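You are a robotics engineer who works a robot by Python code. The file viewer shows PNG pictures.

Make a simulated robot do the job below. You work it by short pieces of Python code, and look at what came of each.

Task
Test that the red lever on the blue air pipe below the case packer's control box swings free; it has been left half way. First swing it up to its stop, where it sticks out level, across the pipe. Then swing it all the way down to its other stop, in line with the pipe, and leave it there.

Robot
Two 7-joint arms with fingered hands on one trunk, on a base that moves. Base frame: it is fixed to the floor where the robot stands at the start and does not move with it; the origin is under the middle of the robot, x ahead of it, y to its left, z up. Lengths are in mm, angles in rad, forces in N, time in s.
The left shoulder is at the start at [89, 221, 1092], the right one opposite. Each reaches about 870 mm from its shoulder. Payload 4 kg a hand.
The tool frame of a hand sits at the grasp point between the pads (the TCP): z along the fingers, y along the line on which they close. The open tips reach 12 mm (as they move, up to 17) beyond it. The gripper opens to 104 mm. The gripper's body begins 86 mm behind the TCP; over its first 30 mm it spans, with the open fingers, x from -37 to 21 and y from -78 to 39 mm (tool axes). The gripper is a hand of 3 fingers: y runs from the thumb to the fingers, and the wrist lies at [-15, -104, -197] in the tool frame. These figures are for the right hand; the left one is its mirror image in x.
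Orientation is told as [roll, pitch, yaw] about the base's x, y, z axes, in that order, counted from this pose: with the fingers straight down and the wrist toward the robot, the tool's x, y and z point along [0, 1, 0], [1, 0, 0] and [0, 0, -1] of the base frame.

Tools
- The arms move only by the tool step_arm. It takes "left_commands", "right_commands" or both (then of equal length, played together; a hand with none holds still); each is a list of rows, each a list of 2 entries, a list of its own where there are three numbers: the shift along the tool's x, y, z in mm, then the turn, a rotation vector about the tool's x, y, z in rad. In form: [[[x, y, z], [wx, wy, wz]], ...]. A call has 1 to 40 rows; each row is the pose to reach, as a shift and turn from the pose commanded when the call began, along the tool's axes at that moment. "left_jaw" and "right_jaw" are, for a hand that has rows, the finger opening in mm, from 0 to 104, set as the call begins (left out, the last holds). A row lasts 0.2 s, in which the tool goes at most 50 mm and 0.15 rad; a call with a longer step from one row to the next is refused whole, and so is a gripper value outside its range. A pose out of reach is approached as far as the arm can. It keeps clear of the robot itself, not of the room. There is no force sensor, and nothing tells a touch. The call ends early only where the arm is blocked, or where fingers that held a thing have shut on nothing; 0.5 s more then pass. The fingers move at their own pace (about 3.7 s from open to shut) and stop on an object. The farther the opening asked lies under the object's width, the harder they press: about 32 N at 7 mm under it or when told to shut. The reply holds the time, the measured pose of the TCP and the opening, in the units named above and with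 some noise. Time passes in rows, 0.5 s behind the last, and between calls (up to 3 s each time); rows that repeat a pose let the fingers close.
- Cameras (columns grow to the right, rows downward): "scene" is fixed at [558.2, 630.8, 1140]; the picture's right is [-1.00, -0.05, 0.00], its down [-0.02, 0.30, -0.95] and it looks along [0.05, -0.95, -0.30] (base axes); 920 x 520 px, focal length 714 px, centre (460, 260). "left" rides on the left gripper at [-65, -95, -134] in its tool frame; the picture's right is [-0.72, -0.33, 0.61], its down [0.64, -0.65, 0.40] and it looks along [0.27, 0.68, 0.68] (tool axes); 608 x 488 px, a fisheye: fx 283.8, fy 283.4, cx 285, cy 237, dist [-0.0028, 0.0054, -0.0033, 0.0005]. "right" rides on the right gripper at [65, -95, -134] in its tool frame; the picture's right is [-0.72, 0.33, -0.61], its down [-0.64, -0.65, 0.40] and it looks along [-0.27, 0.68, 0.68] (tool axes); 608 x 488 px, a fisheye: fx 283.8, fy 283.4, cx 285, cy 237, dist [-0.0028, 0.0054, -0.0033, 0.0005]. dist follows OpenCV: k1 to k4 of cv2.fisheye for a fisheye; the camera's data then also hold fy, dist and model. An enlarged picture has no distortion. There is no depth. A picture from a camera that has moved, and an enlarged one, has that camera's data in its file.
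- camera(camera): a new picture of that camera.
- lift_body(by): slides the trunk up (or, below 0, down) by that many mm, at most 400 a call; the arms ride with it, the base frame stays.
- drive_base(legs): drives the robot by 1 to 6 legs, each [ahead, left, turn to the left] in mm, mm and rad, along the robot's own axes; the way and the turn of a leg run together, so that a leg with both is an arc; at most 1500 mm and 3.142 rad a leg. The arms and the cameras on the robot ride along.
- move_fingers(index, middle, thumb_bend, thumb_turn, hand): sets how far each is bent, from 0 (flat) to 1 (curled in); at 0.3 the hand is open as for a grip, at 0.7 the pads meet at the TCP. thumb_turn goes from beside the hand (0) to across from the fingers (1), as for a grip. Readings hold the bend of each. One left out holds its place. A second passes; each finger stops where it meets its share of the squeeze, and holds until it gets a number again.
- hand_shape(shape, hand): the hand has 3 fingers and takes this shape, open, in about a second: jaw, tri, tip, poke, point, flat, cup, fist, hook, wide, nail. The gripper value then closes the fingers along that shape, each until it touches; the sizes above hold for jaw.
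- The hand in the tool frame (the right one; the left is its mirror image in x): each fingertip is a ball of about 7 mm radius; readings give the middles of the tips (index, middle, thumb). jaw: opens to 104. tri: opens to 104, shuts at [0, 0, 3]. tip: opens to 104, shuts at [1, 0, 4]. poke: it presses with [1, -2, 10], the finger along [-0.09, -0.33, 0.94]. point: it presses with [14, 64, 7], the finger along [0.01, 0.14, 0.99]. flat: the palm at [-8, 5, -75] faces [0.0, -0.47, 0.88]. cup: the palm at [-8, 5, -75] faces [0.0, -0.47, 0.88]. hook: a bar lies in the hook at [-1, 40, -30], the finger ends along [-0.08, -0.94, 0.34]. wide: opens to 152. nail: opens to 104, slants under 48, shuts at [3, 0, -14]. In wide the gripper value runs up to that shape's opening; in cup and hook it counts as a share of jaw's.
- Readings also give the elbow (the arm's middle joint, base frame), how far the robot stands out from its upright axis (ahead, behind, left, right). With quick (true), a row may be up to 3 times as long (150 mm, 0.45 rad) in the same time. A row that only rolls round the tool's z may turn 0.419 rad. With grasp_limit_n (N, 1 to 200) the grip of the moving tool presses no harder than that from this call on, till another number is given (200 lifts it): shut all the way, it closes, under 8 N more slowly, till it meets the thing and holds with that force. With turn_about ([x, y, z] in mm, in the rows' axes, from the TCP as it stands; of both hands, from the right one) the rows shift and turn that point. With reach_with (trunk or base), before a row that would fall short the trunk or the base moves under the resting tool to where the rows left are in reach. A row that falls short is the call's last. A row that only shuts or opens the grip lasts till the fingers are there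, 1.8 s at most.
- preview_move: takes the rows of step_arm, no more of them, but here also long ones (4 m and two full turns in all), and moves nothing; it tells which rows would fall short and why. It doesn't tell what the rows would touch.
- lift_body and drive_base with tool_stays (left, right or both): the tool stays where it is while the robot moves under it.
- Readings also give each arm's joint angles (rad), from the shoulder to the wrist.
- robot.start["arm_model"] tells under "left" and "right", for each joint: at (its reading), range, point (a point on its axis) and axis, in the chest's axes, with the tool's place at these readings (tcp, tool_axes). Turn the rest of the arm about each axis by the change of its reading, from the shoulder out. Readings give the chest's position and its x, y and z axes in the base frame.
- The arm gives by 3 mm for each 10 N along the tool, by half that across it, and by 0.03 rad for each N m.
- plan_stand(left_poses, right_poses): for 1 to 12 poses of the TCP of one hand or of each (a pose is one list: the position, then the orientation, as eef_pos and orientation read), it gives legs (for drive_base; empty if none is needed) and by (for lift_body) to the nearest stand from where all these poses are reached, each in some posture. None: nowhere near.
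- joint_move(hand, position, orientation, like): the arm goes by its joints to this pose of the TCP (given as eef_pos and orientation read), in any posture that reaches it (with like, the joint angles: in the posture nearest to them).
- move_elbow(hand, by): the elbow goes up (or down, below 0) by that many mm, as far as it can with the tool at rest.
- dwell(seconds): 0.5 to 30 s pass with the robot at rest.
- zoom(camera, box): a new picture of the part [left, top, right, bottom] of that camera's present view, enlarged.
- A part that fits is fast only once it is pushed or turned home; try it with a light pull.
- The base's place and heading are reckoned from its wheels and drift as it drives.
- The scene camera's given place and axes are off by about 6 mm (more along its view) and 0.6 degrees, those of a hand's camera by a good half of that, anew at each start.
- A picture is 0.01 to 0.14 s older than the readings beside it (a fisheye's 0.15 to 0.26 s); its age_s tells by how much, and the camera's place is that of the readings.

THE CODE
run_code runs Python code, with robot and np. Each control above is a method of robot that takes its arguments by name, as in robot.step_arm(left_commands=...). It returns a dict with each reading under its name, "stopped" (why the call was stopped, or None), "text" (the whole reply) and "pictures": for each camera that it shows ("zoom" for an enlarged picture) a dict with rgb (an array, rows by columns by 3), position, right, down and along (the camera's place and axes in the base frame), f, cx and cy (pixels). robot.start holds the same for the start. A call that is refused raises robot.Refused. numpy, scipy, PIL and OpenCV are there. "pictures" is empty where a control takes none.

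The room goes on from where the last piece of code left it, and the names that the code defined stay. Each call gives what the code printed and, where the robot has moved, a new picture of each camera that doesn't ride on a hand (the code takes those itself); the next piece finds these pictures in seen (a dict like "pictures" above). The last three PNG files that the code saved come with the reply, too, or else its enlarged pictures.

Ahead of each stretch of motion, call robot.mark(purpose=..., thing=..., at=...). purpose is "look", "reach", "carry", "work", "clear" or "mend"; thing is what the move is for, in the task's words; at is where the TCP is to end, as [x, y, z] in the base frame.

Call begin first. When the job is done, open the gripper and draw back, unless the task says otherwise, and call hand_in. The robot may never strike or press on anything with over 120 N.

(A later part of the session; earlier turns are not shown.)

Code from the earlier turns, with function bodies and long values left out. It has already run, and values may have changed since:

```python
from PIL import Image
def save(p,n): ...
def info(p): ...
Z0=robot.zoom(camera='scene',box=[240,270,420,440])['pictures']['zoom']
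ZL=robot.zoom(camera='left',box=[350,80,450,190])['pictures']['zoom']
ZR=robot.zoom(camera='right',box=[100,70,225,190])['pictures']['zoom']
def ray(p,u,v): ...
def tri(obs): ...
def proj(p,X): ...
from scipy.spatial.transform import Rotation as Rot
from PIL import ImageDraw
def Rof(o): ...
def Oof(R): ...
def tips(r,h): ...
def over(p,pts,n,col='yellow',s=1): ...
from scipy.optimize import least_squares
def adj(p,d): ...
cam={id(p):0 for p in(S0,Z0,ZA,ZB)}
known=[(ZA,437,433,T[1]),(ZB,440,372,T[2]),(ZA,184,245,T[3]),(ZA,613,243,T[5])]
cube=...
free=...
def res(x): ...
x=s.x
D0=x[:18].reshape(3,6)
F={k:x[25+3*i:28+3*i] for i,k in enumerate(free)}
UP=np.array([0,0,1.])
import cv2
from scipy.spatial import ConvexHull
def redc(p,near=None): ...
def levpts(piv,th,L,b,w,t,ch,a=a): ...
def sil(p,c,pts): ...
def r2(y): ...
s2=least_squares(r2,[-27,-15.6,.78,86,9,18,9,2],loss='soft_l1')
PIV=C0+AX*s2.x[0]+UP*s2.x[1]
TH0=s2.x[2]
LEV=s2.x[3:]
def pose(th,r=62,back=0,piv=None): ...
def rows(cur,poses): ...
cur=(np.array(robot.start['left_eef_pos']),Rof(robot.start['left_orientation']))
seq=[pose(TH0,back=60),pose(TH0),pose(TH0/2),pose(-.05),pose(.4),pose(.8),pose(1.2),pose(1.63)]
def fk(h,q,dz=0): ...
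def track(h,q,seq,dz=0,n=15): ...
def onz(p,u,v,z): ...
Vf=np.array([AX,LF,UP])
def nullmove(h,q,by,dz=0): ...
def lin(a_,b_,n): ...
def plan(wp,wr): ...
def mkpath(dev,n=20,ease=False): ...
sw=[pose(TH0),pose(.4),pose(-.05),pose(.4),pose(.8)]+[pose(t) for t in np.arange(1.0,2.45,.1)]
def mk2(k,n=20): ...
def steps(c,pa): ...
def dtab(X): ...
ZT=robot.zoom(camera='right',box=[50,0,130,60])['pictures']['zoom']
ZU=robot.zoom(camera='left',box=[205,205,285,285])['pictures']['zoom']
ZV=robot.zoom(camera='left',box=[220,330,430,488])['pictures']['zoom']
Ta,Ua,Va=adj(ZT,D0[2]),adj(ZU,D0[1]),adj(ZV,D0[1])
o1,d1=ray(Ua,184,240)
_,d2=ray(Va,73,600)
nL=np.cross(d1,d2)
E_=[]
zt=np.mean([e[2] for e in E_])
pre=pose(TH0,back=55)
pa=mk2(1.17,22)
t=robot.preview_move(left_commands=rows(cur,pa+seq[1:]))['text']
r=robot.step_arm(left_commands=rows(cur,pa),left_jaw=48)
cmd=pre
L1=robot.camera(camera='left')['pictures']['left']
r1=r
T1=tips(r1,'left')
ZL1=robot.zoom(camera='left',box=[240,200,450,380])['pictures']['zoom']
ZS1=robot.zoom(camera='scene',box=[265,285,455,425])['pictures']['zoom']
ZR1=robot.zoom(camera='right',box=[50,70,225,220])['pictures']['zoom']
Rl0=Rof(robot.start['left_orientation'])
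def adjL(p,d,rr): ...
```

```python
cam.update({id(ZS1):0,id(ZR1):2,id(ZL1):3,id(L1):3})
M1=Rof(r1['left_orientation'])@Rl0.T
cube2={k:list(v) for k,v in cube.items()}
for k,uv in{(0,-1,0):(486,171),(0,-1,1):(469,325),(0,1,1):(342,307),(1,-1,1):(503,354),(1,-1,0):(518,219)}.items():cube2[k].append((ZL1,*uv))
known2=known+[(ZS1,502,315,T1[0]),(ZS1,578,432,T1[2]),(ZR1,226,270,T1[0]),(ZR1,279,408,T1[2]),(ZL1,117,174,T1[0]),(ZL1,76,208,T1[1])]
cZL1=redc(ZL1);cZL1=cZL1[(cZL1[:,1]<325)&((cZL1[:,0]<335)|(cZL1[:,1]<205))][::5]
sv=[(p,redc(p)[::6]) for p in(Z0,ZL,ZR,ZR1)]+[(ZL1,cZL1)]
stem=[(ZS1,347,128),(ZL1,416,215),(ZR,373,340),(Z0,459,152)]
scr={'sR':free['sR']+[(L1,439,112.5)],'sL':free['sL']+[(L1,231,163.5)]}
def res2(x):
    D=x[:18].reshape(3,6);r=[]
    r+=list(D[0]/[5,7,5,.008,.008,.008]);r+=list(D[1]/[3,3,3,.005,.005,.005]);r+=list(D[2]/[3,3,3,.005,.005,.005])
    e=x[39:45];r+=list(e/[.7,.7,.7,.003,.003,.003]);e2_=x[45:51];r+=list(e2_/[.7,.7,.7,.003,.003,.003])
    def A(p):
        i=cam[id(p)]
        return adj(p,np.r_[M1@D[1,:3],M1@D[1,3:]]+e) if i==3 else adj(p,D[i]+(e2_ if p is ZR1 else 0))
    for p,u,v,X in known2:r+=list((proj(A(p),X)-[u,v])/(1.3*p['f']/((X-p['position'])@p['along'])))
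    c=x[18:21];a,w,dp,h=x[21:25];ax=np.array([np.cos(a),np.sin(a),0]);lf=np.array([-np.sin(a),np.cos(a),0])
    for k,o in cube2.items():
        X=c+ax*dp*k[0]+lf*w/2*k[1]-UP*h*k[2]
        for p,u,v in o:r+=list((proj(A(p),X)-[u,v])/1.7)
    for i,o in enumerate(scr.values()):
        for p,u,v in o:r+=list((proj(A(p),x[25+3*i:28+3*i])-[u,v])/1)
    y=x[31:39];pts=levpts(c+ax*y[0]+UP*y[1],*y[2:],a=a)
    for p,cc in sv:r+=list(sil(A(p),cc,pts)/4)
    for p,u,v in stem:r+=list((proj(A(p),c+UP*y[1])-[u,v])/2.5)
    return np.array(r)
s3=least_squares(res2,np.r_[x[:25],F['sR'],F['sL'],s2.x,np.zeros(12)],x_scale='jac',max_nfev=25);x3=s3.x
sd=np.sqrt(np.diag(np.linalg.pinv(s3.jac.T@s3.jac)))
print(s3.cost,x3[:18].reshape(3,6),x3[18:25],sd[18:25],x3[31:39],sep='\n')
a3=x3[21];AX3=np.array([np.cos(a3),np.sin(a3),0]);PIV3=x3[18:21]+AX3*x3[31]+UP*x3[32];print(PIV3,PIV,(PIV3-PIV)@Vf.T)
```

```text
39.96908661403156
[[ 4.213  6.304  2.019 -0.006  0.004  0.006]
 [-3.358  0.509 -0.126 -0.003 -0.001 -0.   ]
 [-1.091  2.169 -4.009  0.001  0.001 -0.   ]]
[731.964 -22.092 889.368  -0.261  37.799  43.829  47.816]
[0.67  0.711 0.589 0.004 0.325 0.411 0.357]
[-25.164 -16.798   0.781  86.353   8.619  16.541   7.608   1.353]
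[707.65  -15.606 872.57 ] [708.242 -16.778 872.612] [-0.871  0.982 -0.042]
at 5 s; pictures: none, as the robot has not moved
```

```python
PIV=PIV3;AX=AX3;LF=np.array([-np.sin(a3),np.cos(a3),0]);Vf=np.array([AX,LF,UP]);TH0=x3[33];LEV=x3[34:39];D0=x3[:18].reshape(3,6)
G=lambda th:pose(th,back=1.5)
pa=[pose(TH0,back=b) for b in(43,28,14,5,1.5)]
robot.mark(purpose='reach',thing='red lever on the blue air pipe',at=[float(v) for v in pa[-1][0]])
r=robot.step_arm(left_commands=rows(cmd,pa),left_jaw=32);cmd=pa[-1]
print(r['stopped'],r['left_eef_pos'],cmd[0],r['left_opening'])
assert r['stopped'] is None and np.linalg.norm(np.array(r['left_eef_pos'])-cmd[0])<3
r=robot.step_arm(left_commands=[[[0,0,0],[0,0,0]]],left_jaw=0,grasp_limit_n=25);print(r['text'])
def look(tag):
    a_=robot.zoom(camera='left',box=[200,170,470,400])['pictures']['zoom']
    b_=robot.zoom(camera='scene',box=[265,285,455,425])['pictures']['zoom']
    c_=robot.zoom(camera='right',box=[85,65,215,195])['pictures']['zoom']
    save(a_,f'l_{tag}.png');save(b_,f's_{tag}.png');save(c_,f'r_{tag}.png');return a_,b_,c_
V2=look('grip')
```

```text
None [717.0, 28.8, 829.4] [717.546  27.309 828.905] 32.5
t: 9.3
left_eef_pos: [717.2, 29.1, 829.4]
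left_orientation: [-1.57, -0.793, 1.315]
left_opening: 11.2
left_shape: jaw
left_bend: [0.67, 0.67, 0.63, 1.0]
left_fingertips: [[-6.5, 11.5, 4.4], [12.4, 11.5, 3.6], [0.2, -15.4, 2.3]]
left_joint angles: [0.478, -0.038, -0.48, 1.066, 1.129, 0.946, -0.19]
left_elbow: [239.5, 182.2, 804.8]
right_eef_pos: [578.4, -198.0, 978.0]
right_orientation: [0.001, 0.003, -0.001]
right_opening: 103.6
right_shape: jaw
right_bend: [0.3, 0.3, 0.3, 0.97]
right_fingertips: [[6.2, 58.4, 2.6], [-10.4, 59.3, 4.2], [0.0, -58.3, 2.0]]
right_joint angles: [1.038, 1.101, -0.62, 2.009, -2.091, 1.597, -2.187]
right_elbow: [307.1, -457.4, 1059.6]
left joints allow a turn about the tool's z of: [6.283, -0.349]
trunk travel left (down, up): [-494.0, 446.0]
robot x, y, heading: [-2.6, 2.1, -0.003]
stands out: [735.0, 332.0, 293.0, 537.0]
chest position: [3.1, -1.3, 1078.2]
chest axes: [[1.0, 0.0, -0.0026], [0.0, 1.0, 0.001], [0.0026, -0.001, 1.0]]
at 9 s; pictures: scene, l_grip.png, s_grip.png, r_grip.png
```

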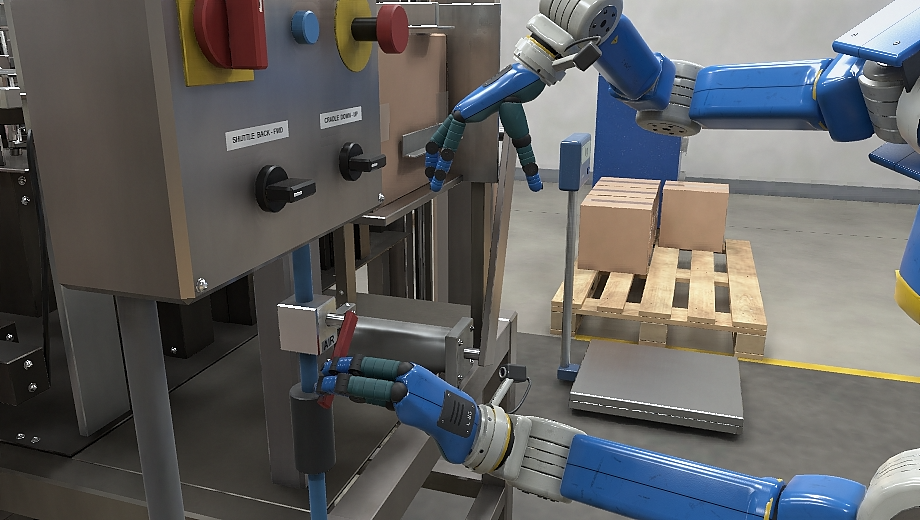

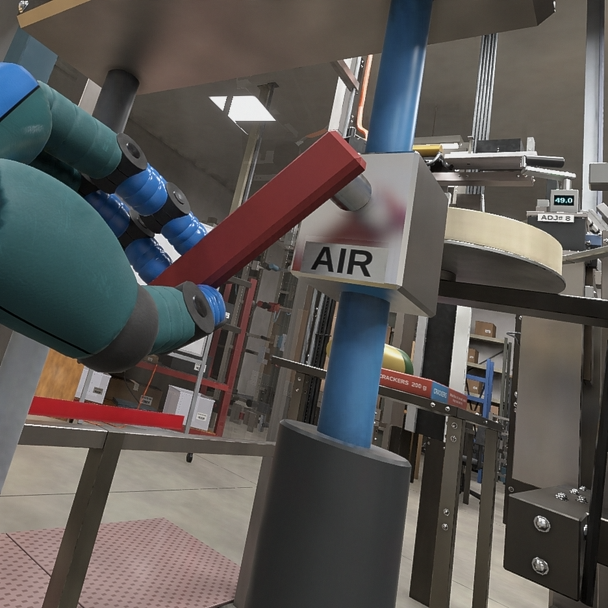

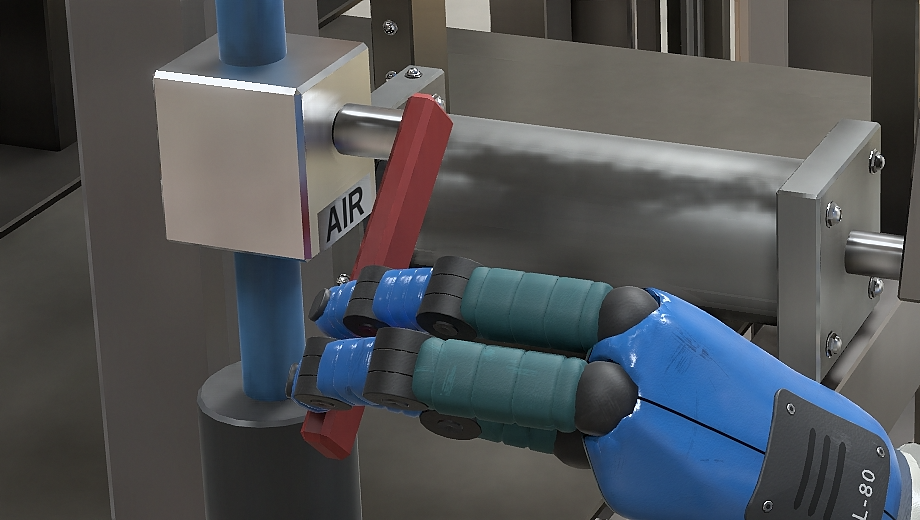

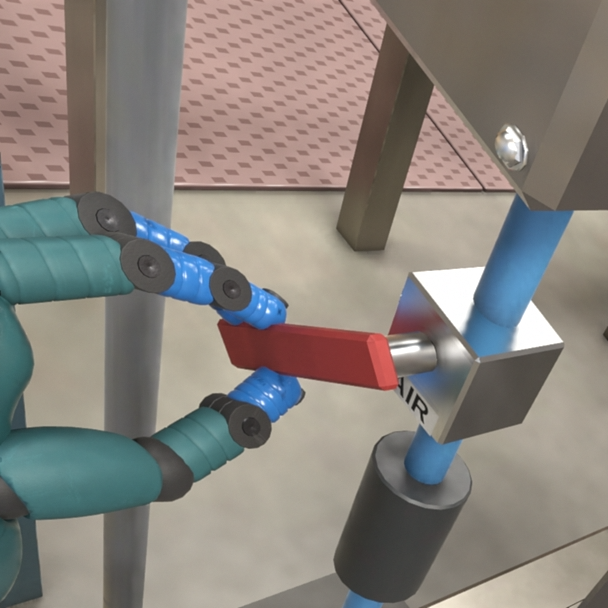

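```python
def arc(t0,t1,n):
    s_=np.linspace(0,1,n+1)[1:];s_=s_-.7*np.sin(2*np.pi*s_)/(2*np.pi);return [G(t0+(t1-t0)*v) for v in s_]
thc=-.035;pa=arc(TH0,thc,11);print(steps(cmd,pa).max(0))
robot.mark(purpose='work',thing='red lever, up to its level stop',at=[float(v) for v in pa[-1][0]])
r=robot.step_arm(left_commands=rows(cmd,pa));cmd=pa[-1];print(r['text'])
def err(r):
    print('off in tool axes',cmd[1].T@(np.array(r['left_eef_pos'])-cmd[0]),Rot.from_matrix(cmd[1].T@Rof(r['left_orientation'])).as_rotvec())
err(r)
V3=look('up')
def outline(p,ths,n):
    im=Image.fromarray(p['rgb']);d=ImageDraw.Draw(im)
    for th,col in zip(ths,('yellow','cyan')):
        uv=np.array([proj(p,X) for X in levpts(PIV,th,*LEV,a=a3)]);h=uv[ConvexHull(uv).vertices];d.polygon([tuple(v) for v in h],outline=col)
    im.save(n)
def show(V,r,ths,tag):
    W=[adjL(V[0],D0[1],r),adj(V[1],D0[0]),adj(V[2],D0[2])]
    for p,n in zip(W,'lsr'):outline(p,ths,f'{n}_{tag}.png')
    return W
W3=show(V3,r,[0],'up')
```

```text
[7.774 0.125]
t: 11.8
left_eef_pos: [721.1, 45.6, 876.2]
left_orientation: [1.541, -1.531, -1.803]
left_opening: 10.1
left_shape: jaw
left_bend: [0.69, 0.68, 0.62, 1.0]
left_fingertips: [[-7.1, 10.4, 2.9], [11.9, 9.7, 3.3], [-0.6, -17.7, 3.2]]
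left_joint angles: [0.52, 0.278, -0.611, 1.227, 0.867, 0.764, -0.483]
left_elbow: [258.1, 278.6, 822.5]
right_eef_pos: [579.5, -198.9, 977.7]
right_orientation: [0.001, 0.005, -0.001]
right_opening: 103.6
right_shape: jaw
right_bend: [0.3, 0.3, 0.3, 0.97]
right_fingertips: [[6.2, 58.4, 2.6], [-10.4, 59.3, 4.2], [0.0, -58.3, 2.0]]
right_joint angles: [1.038, 1.103, -0.62, 2.011, -2.091, 1.597, -2.187]
right_elbow: [307.1, -457.4, 1059.6]
left joints allow a turn about the tool's z of: [5.76, -1.047]
trunk travel left (down, up): [-494.0, 446.0]
robot x, y, heading: [-2.6, 2.1, -0.003]
stands out: [739.0, 332.0, 358.0, 537.0]
chest position: [4.6, -1.0, 1079.4]
chest axes: [[1.0, 0.0, -0.0039], [0.0, 1.0, 0.0013], [0.0039, -0.0013, 1.0]]
off in tool axes [ 0.693  1.437 -1.281] [ 0.001 -0.001  0.005]
at 12 s; pictures: scene, l_up.png, s_up.png, r_up.png
```

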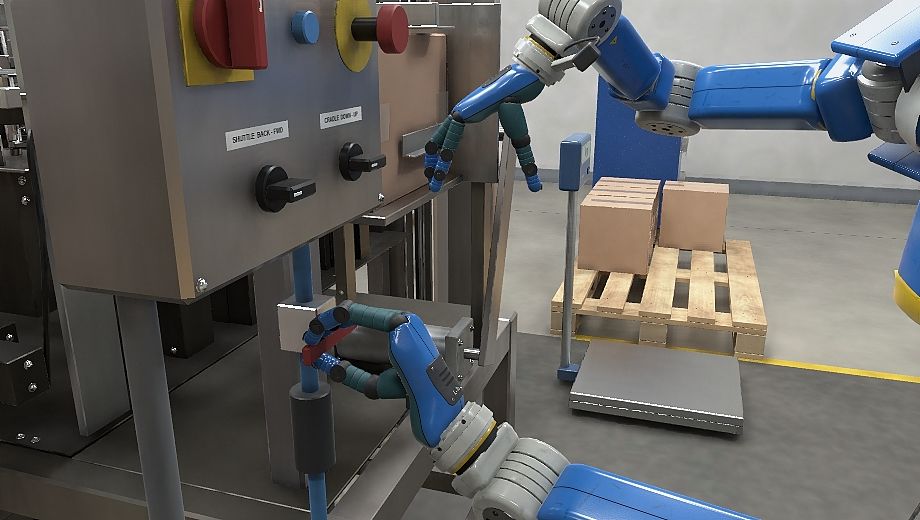

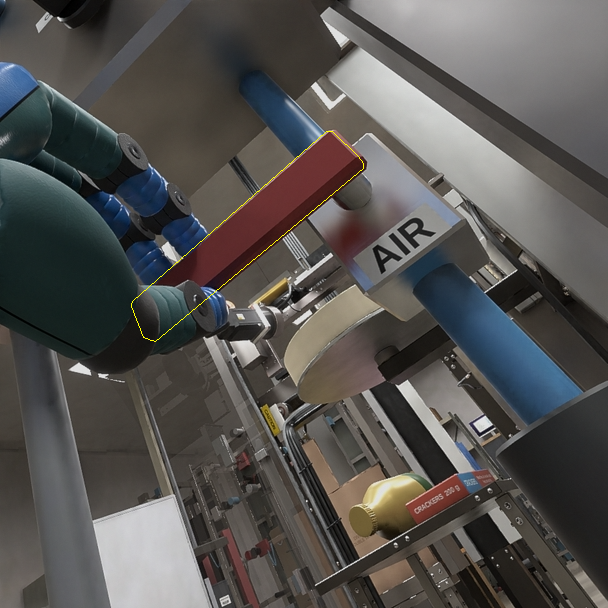

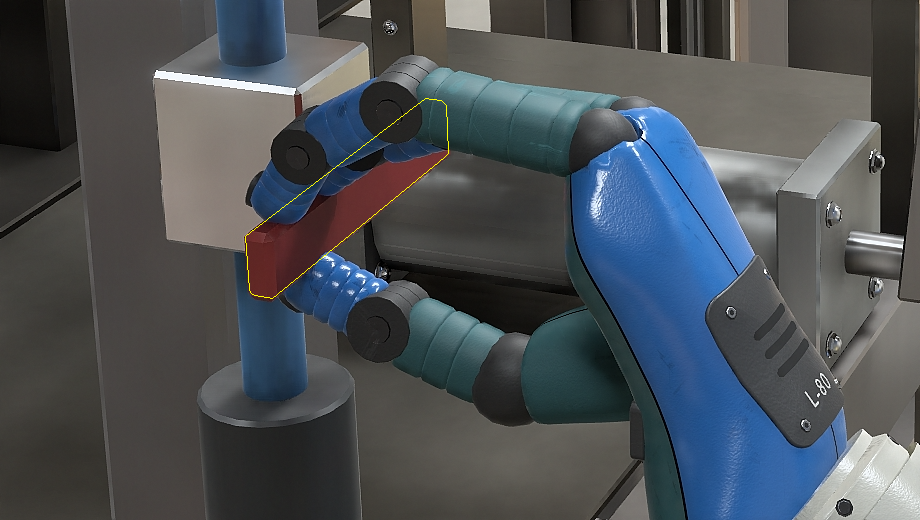

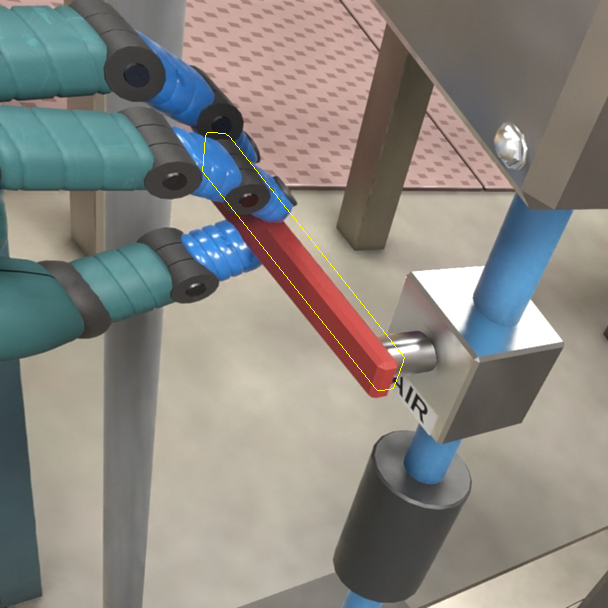

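```python
thc=-.08;pa=[G(thc)]
robot.mark(purpose='work',thing='red lever, home against its level stop',at=[float(v) for v in pa[-1][0]])
r=robot.step_arm(left_commands=rows(cmd,pa));cmd=pa[-1];print(r['stopped'],r['left_fingertips'],r['left_opening']);err(r)
V4=look('up2');W4=show(V4,r,[0],'up2')
for V in(V3,V4):
    c=redc(V[1]);print('lowest red row',c[:,1].max(),'leftmost',c[:,0].min())
print(robot.preview_move(left_commands=rows(cmd,arc(thc,1.66,20)+[pose(1.66,back=b) for b in(30,60,100)]))['text'])
```

```text
None [[-6.7, 9.1, 3.6], [12.3, 9.1, 2.9], [-0.1, -18.3, 3.0]] 9.7
off in tool axes [-0.936 -1.655  0.078] [ 0.006 -0.003  0.004]
lowest red row 300.0 leftmost 245.0
lowest red row 300.0 leftmost 245.0
every row is in reach
left fingertips at the last pose, as now bent (base frame): [[614.0, 14.0, 819.0], [614.0, 12.0, 800.0], [607.0, -13.0, 815.0]]
at 13 s; pictures: scene, l_up2.png, s_up2.png, r_up2.png
```

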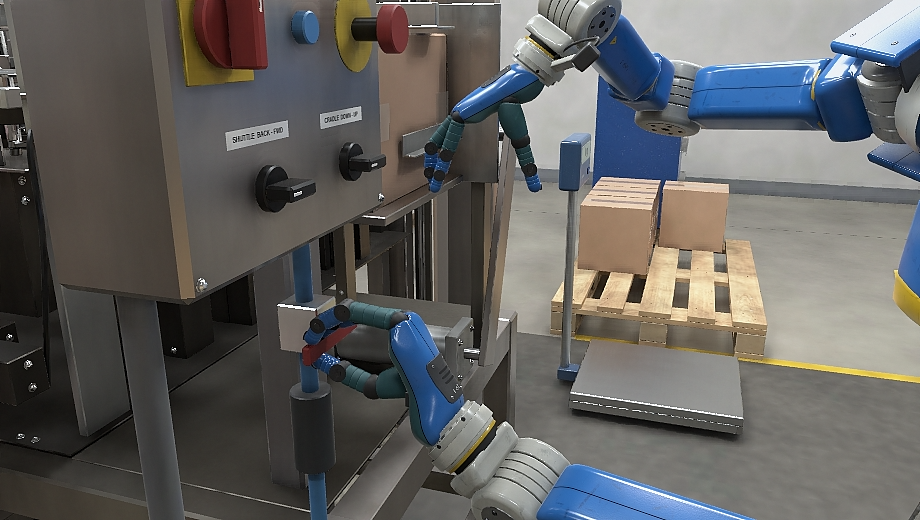

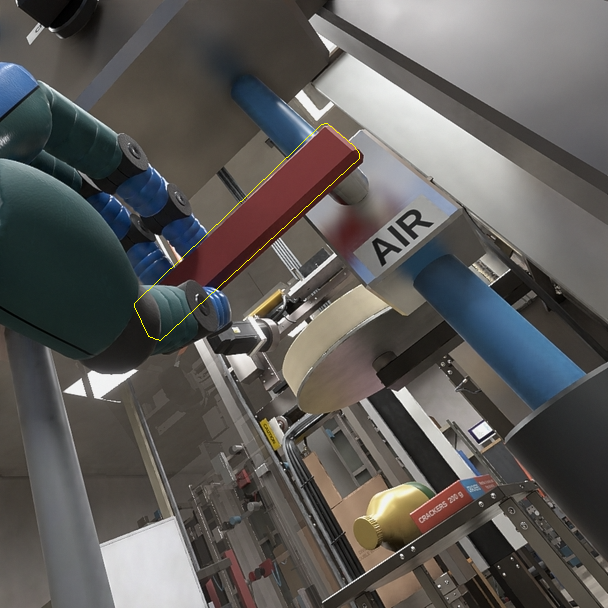

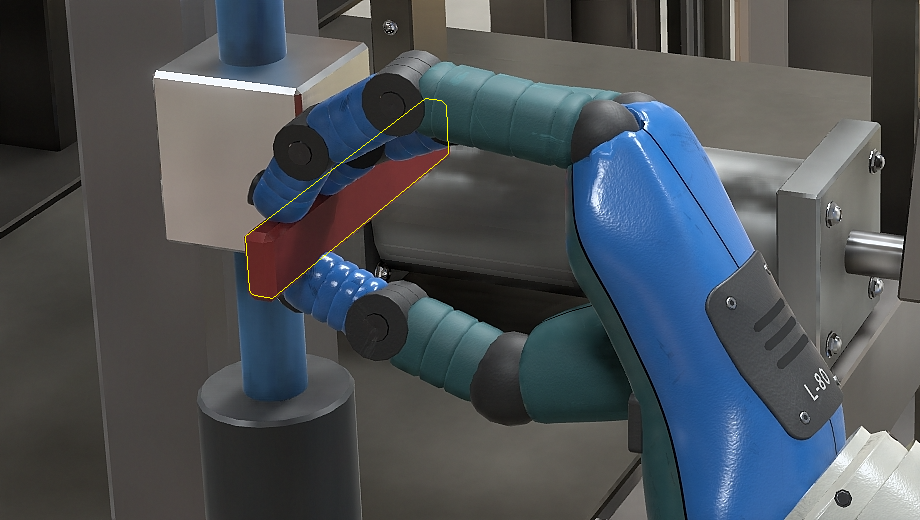

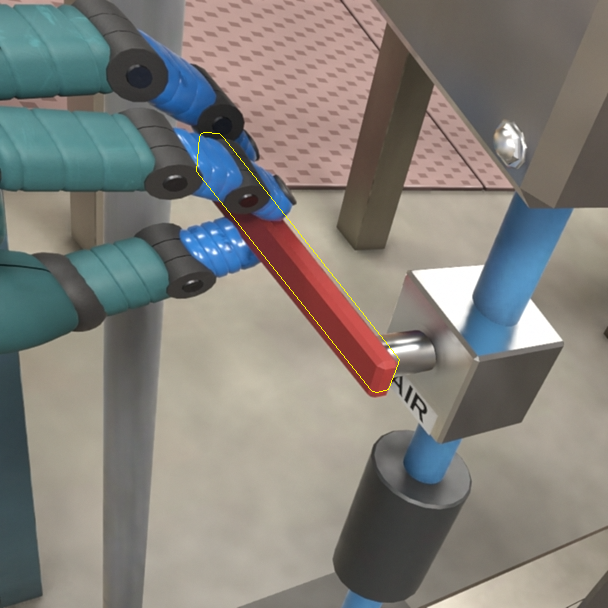

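```python
for o in track('left',r1['left_joint angles'],[G(TH0),G(-.08)]):print(o[0],o[2].round())
print(r['left_joint angles'],r['left_elbow'])
for t,o in zip((.4,.8,1.2,1.4,1.62),track('left',r['left_joint angles'],[G(t) for t in(.4,.8,1.2,1.4,1.62)])):print(t,o[0],round(o[1],3),o[2].round())
print(robot.preview_move(left_commands=[[[0,0,0],[0,0,-.1*i]] for i in range(1,26)])['text'])
print(robot.preview_move(left_commands=rows(cmd,[G(t) for t in np.arange(0,3.1,.1)]))['text'])
```

```text
[ 0.497 -0.038 -0.489  1.035  1.14   0.956 -0.175] [243. 184. 808.]
[ 0.543  0.287 -0.627  1.202  0.859  0.765 -0.49 ] [265. 281. 826.]
[0.522, 0.293, -0.616, 1.243, 0.853, 0.744, -0.504] [258.2, 286.6, 822.8]
0.4 [ 0.511  0.102 -0.553  1.085  1.001  0.901 -0.303] 0.0 [253. 226. 811.]
0.8 [ 0.495 -0.047 -0.481  1.034  1.141  0.955 -0.168] 0.0 [242. 181. 808.]
1.2 [ 0.477 -0.192 -0.395  1.038  1.299  0.956 -0.072] 0.0 [230. 139. 811.]
1.4 [ 0.466 -0.262 -0.347  1.062  1.386  0.942 -0.043] 0.0 [222. 119. 814.]
1.62 [ 0.454 -0.341 -0.29   1.102  1.491  0.92  -0.03 ] 0.0 [214.  98. 818.]
every row is in reach
left fingertips at the last pose, as now bent (base frame): [[727.0, 55.0, 877.0], [724.0, 41.0, 865.0], [721.0, 33.0, 893.0]]
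every row is in reach
left fingertips at the last pose, as now bent (base frame): [[695.0, -67.0, 857.0], [690.0, -85.0, 855.0], [692.0, -76.0, 883.0]]
at 13 s; pictures: scene
```

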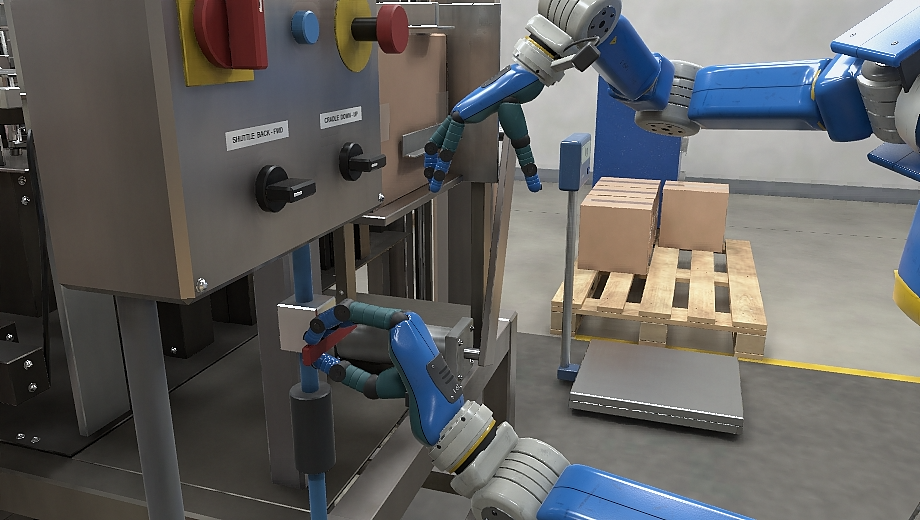

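```python
qq=nullmove('left',r['left_joint angles'],60)
for o in track('left',qq,[G(-.08),G(.8),G(1.62),pose(1.6,back=100)]):print(o[0],round(o[1],3),o[2].round())
robot.mark(purpose='work',thing='red lever, down to its stop in line with the pipe',at=[float(v) for v in G(np.pi/2)[0]])
r=robot.move_elbow(hand='left',by=60);print(r['text']);err(r)
print(robot.preview_move(left_commands=rows(cmd,arc(thc,1.64,20)))['text'])
print(G(1.64)[0]+np.array(r['left_fingertips'])@G(1.64)[1].T)
```

```text
[ 0.758  0.487 -1.087  1.212  1.398  1.038 -0.655] 0.0 [313. 321. 882.]
[ 0.662  0.16  -0.916  1.043  1.639  1.22  -0.224] 0.0 [289. 229. 837.]
[ 0.602 -0.081 -0.698  1.111  1.946  1.211  0.018] 0.0 [264. 160. 826.]
[ 0.324  0.035 -0.809  1.54   1.888  1.306 -0.133] 0.0 [191. 208. 781.]
t: 13.7
left_eef_pos: [722.2, 43.7, 876.2]
left_orientation: [1.504, -1.489, -1.766]
left_opening: 9.8
left_shape: jaw
left_bend: [0.7, 0.7, 0.62, 1.0]
left_fingertips: [[-6.7, 9.1, 3.6], [10.7, 8.7, 2.7], [-0.1, -18.3, 3.0]]
left_joint angles: [0.737, 0.499, -1.066, 1.255, 1.389, 1.021, -0.677]
left_elbow: [310.9, 323.8, 878.4]
right_eef_pos: [579.6, -198.6, 977.7]
right_orientation: [-0.001, 0.005, -0.001]
right_opening: 103.6
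right_shape: jaw
right_bend: [0.3, 0.3, 0.3, 0.97]
right_fingertips: [[6.2, 58.4, 2.6], [-10.4, 59.3, 4.2], [0.0, -58.3, 2.0]]
right_joint angles: [1.037, 1.103, -0.62, 2.012, -2.091, 1.597, -2.185]
right_elbow: [301.3, -458.8, 1057.5]
trunk travel left (down, up): [-494.0, 446.0]
robot x, y, heading: [-2.6, 2.1, -0.003]
stands out: [739.0, 331.0, 403.0, 537.0]
chest position: [5.8, -0.8, 1078.1]
chest axes: [[1.0, 0.0, -0.0051], [0.0, 1.0, 0.0007], [0.0051, -0.0007, 1.0]]
off in tool axes [-0.853 -1.26   0.271] [ 0.005 -0.002  0.002]
every row is in reach
left fingertips at the last pose, as now bent (base frame): [[710.0, -11.0, 819.0], [709.0, -13.0, 801.0], [703.0, -37.0, 814.0]]
[[711.034 -11.071 816.773]
 [709.751 -12.387 799.442]
 [703.291 -37.768 812.083]]
at 14 s; pictures: scene
```

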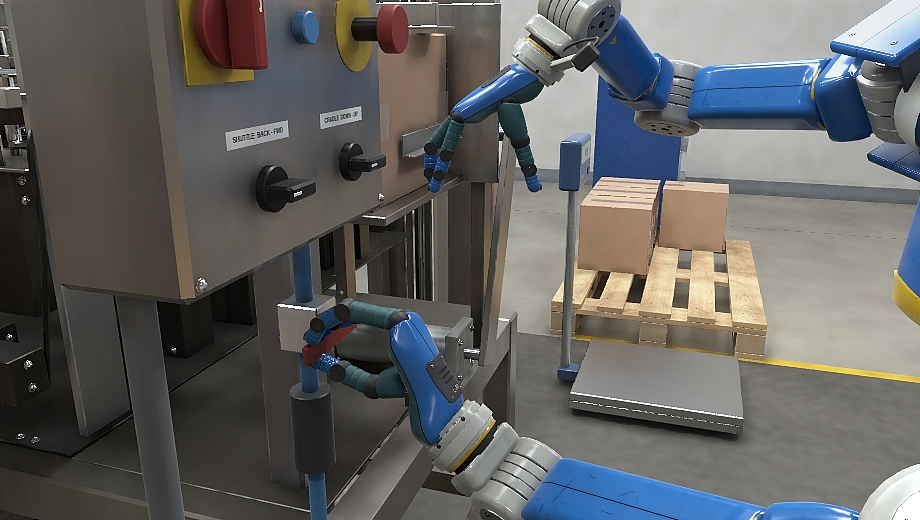

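```python
pa=arc(thc,np.pi/2+.055,21);thc=np.pi/2+.055;print(steps(cmd,pa).max(0))
robot.mark(purpose='work',thing='red lever, down to its stop in line with the pipe',at=[float(v) for v in pa[-1][0]])
r=robot.step_arm(left_commands=rows(cmd,pa));cmd=pa[-1];print(r['text']);err(r)
V5=look('dn');W5=show(V5,r,[np.pi/2],'dn')
```

```text
[8.542 0.138]
t: 18.3
left_eef_pos: [705.4, -14.5, 810.3]
left_orientation: [-1.572, 0.047, 1.321]
left_opening: 10.1
left_shape: jaw
left_bend: [0.66, 0.65, 0.63, 1.0]
left_fingertips: [[-4.2, 12.1, 3.8], [10.2, 13.4, 4.5], [1.3, -14.5, 2.0]]
left_joint angles: [0.644, -0.012, -0.806, 1.148, 2.061, 1.299, 0.037]
left_elbow: [277.9, 178.0, 832.3]
right_eef_pos: [579.0, -197.2, 976.9]
right_orientation: [-0.001, 0.003, -0.001]
right_opening: 103.6
right_shape: jaw
right_bend: [0.3, 0.3, 0.3, 0.97]
right_fingertips: [[6.2, 58.4, 2.6], [-10.4, 59.3, 4.2], [0.0, -58.3, 2.0]]
right_joint angles: [1.04, 1.103, -0.62, 2.009, -2.089, 1.597, -2.187]
right_elbow: [304.8, -460.7, 1057.0]
left joints allow a turn about the tool's z of: [3.316, -1.222]
trunk travel left (down, up): [-494.0, 446.0]
robot x, y, heading: [-2.6, 2.1, -0.003]
stands out: [723.0, 332.0, 293.0, 536.0]
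chest position: [2.9, -0.8, 1077.3]
chest axes: [[1.0, 0.0, -0.0033], [0.0, 1.0, 0.0002], [0.0033, -0.0002, 1.0]]
off in tool axes [ 0.149  3.911 -0.959] [-0.011 -0.002  0.008]
at 18 s; pictures: scene, l_dn.png, s_dn.png, r_dn.png
```

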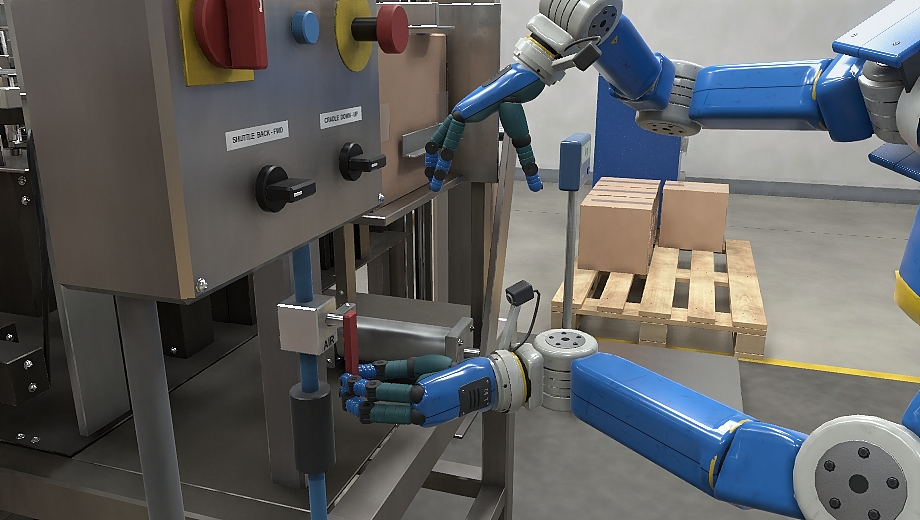

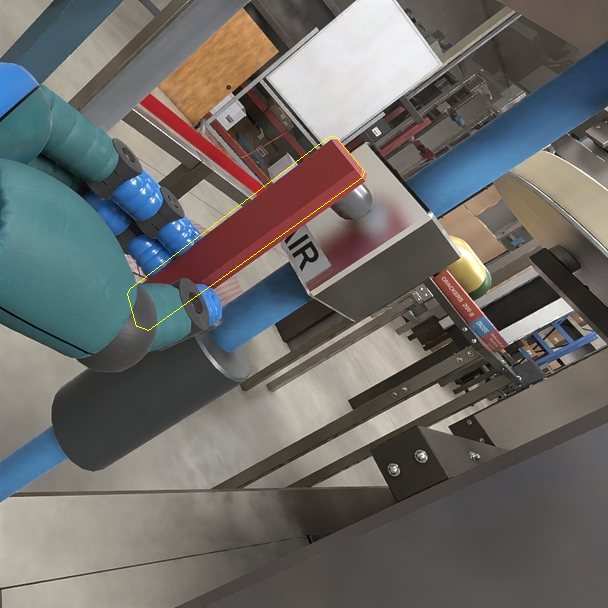

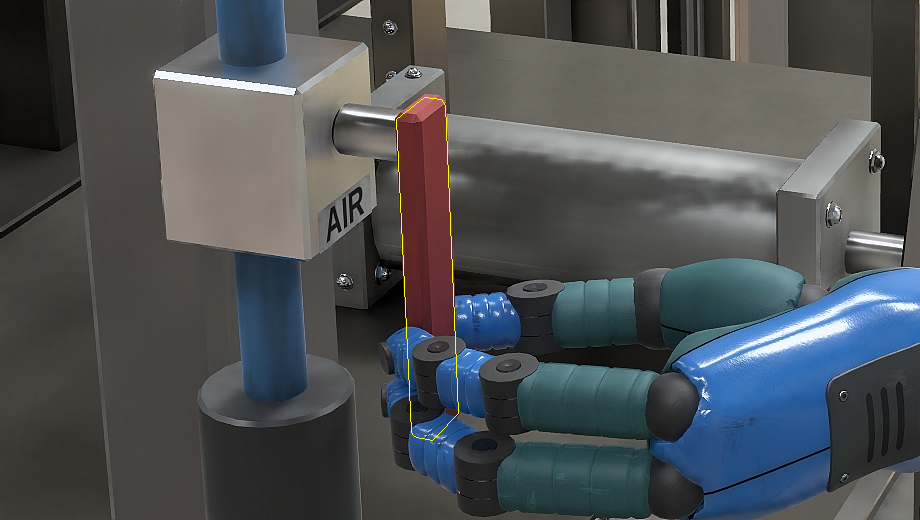

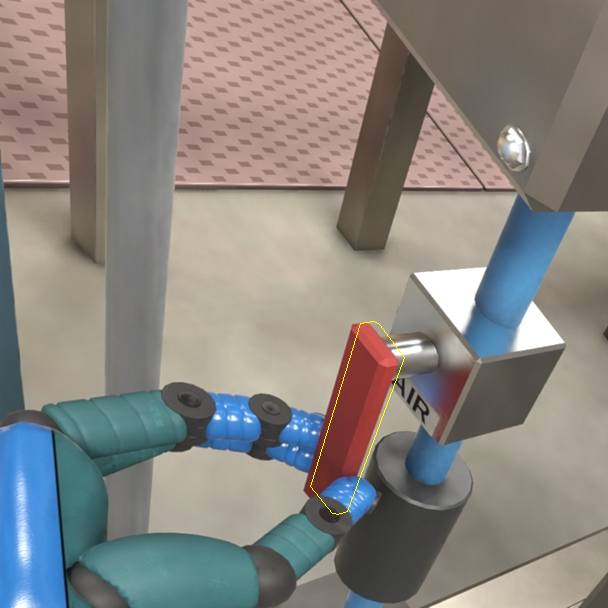

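```python
def fitang(p,th,keep):
    c=redc(p);c=c[keep(c)][::2]
    f=lambda y:np.r_[sil(p,c,levpts(PIV+y[1:],y[0],*LEV,a=a3)),y[1:]/1.]
    s=least_squares(f,[th,0,0,0],loss='cauchy',x_scale=[.02,1,1,1]);return round(np.degrees(s.x[0]),2),s.x[1:],np.median(abs(s.fun))
print('down, left cam',fitang(W5[0],np.pi/2,lambda c:c[:,1]<275))
print('down, right cam',fitang(W5[2],np.pi/2,lambda c:c[:,1]<470))
print('down, scene',fitang(W5[1],np.pi/2,lambda c:c[:,1]<320))
print('up, left cam',fitang(W3[0],0,lambda c:c[:,1]<275),fitang(W4[0],0,lambda c:c[:,1]<275))
```

```text
down, left cam (np.float64(90.45), array([ 0.052, -1.001, -0.709]), np.float64(19.775099960272655))
down, right cam (np.float64(90.31), array([-2.439,  0.868, -0.816]), np.float64(0.31505203262992154))
down, scene (np.float64(90.12), array([ 0.525, -1.647,  0.043]), np.float64(0.31846594597396916))
up, left cam (np.float64(0.09), array([ 8.139, -1.911,  5.73 ]), np.float64(0.6653984345035155)) (np.float64(-0.09), array([ 5.267, -0.596,  2.47 ]), np.float64(0.47625604109475717))
at 18 s; pictures: none, as the robot has not moved
```

```python
p=dict(W5[0]);uv=np.array([proj(p,X) for X in levpts(PIV,np.pi/2,*LEV,a=a3)]);m=np.zeros(p['rgb'].shape[:2],np.uint8)
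cv2.fillConvexPoly(m,uv[ConvexHull(uv).vertices].astype(np.int32),1);m=cv2.dilate(m,np.ones((21,21)));p['rgb']=p['rgb']*m[...,None]
f=fitang(p,np.pi/2,lambda c:c[:,1]<275);print(f)
assert abs(f[0]-90)<1 and f[2]<1.5
pa=[cmd]*4+[pose(thc,back=b) for b in(8,24,48,76,100,115,120)]
robot.mark(purpose='clear',thing='red lever on the blue air pipe',at=[float(v) for v in pa[-1][0]])
r=robot.step_arm(left_commands=rows(cmd,pa),left_jaw=56);cmd=pa[-1];print(r['text'])
V6=look('end');W6=show(V6,r,[np.pi/2],'end')
print('right',fitang(W6[2],np.pi/2,lambda c:c[:,1]>0),'scene',fitang(W6[1],np.pi/2,lambda c:c[:,1]>0))
```

```text
(np.float64(90.43), array([ 0.269, -0.945, -0.71 ]), np.float64(0.5446017320330725))
t: 21.7
left_eef_pos: [590.7, 14.6, 812.3]
left_orientation: [-1.571, 0.053, 1.31]
left_opening: 56.9
left_shape: jaw
left_bend: [0.48, 0.49, 0.47, 1.0]
left_fingertips: [[-6.2, 34.5, 3.7], [11.5, 34.9, 3.1], [-0.1, -35.6, 3.0]]
left_joint angles: [0.353, 0.133, -0.925, 1.637, 1.979, 1.435, -0.112]
left_elbow: [200.0, 235.2, 787.3]
right_eef_pos: [577.6, -199.2, 976.6]
right_orientation: [0.001, 0.003, -0.001]
right_opening: 103.6
right_shape: jaw
right_bend: [0.3, 0.3, 0.3, 0.97]
right_fingertips: [[6.2, 58.4, 2.6], [-10.4, 59.3, 4.2], [0.0, -58.3, 2.0]]
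right_joint angles: [1.038, 1.101, -0.621, 2.007, -2.091, 1.595, -2.187]
right_elbow: [304.8, -460.7, 1057.0]
left joints allow a turn about the tool's z of: [4.189, -1.396]
trunk travel left (down, up): [-494.0, 446.0]
robot x, y, heading: [-2.6, 2.1, -0.003]
stands out: [655.0, 332.0, 302.0, 537.0]
chest position: [2.3, -2.5, 1078.1]
chest axes: [[1.0, 0.0, -0.0024], [0.0, 1.0, 0.0012], [0.0024, -0.0012, 1.0]]
right (np.float64(90.19), array([-2.019, -0.531, -0.26 ]), np.float64(0.27235629195411093)) scene (np.float64(90.29), array([-0.774,  4.252,  2.251]), np.float64(0.34991140447380076))
at 22 s; pictures: scene, l_end.png, s_end.png, r_end.png
```

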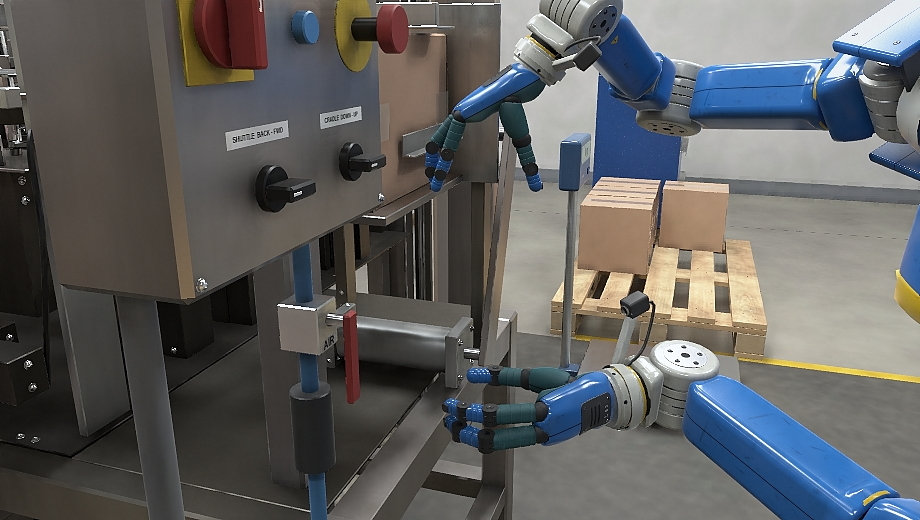

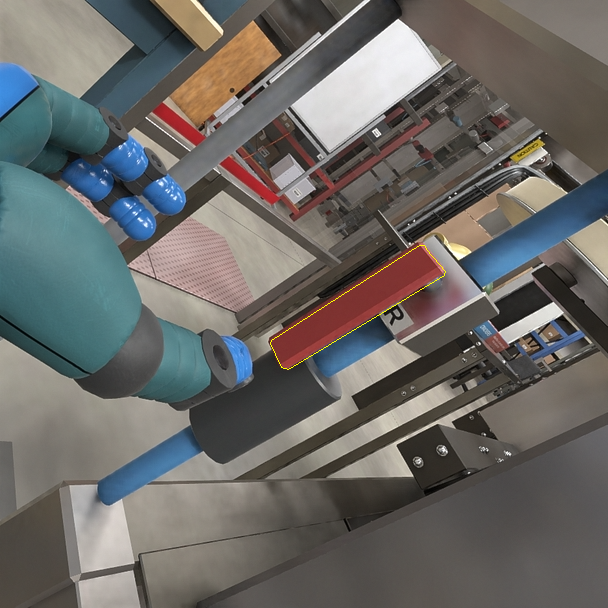

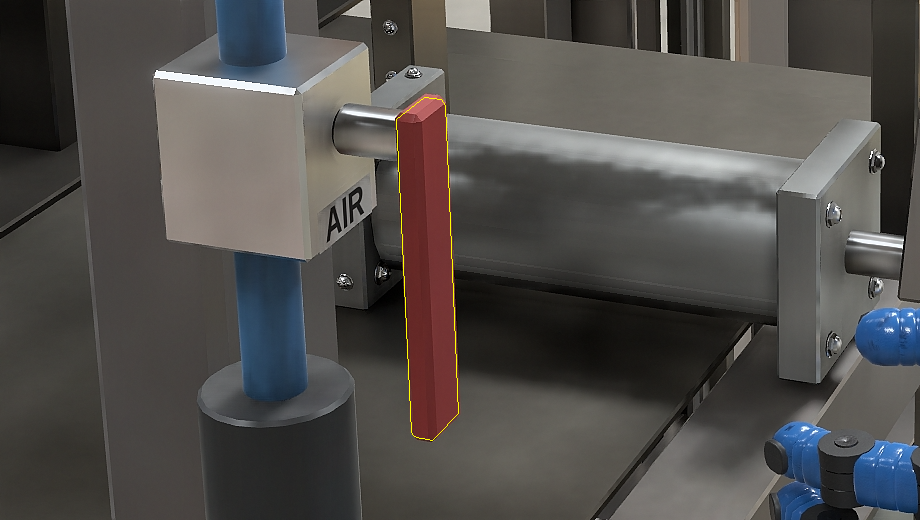

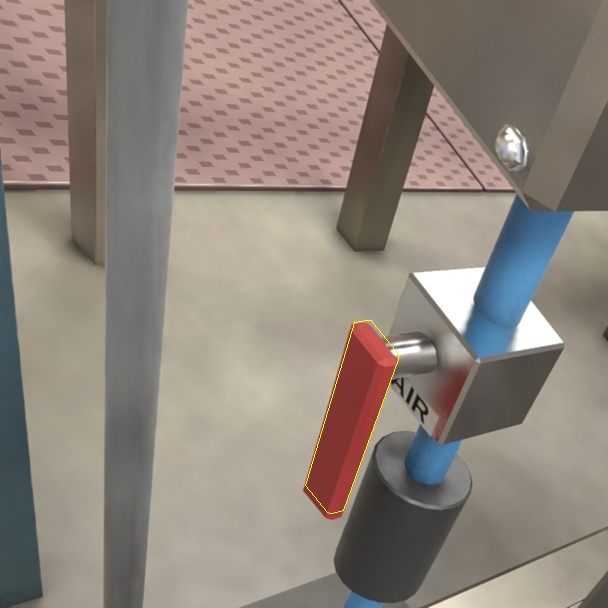

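Request:
hand_in()

```text
Handed in.
```

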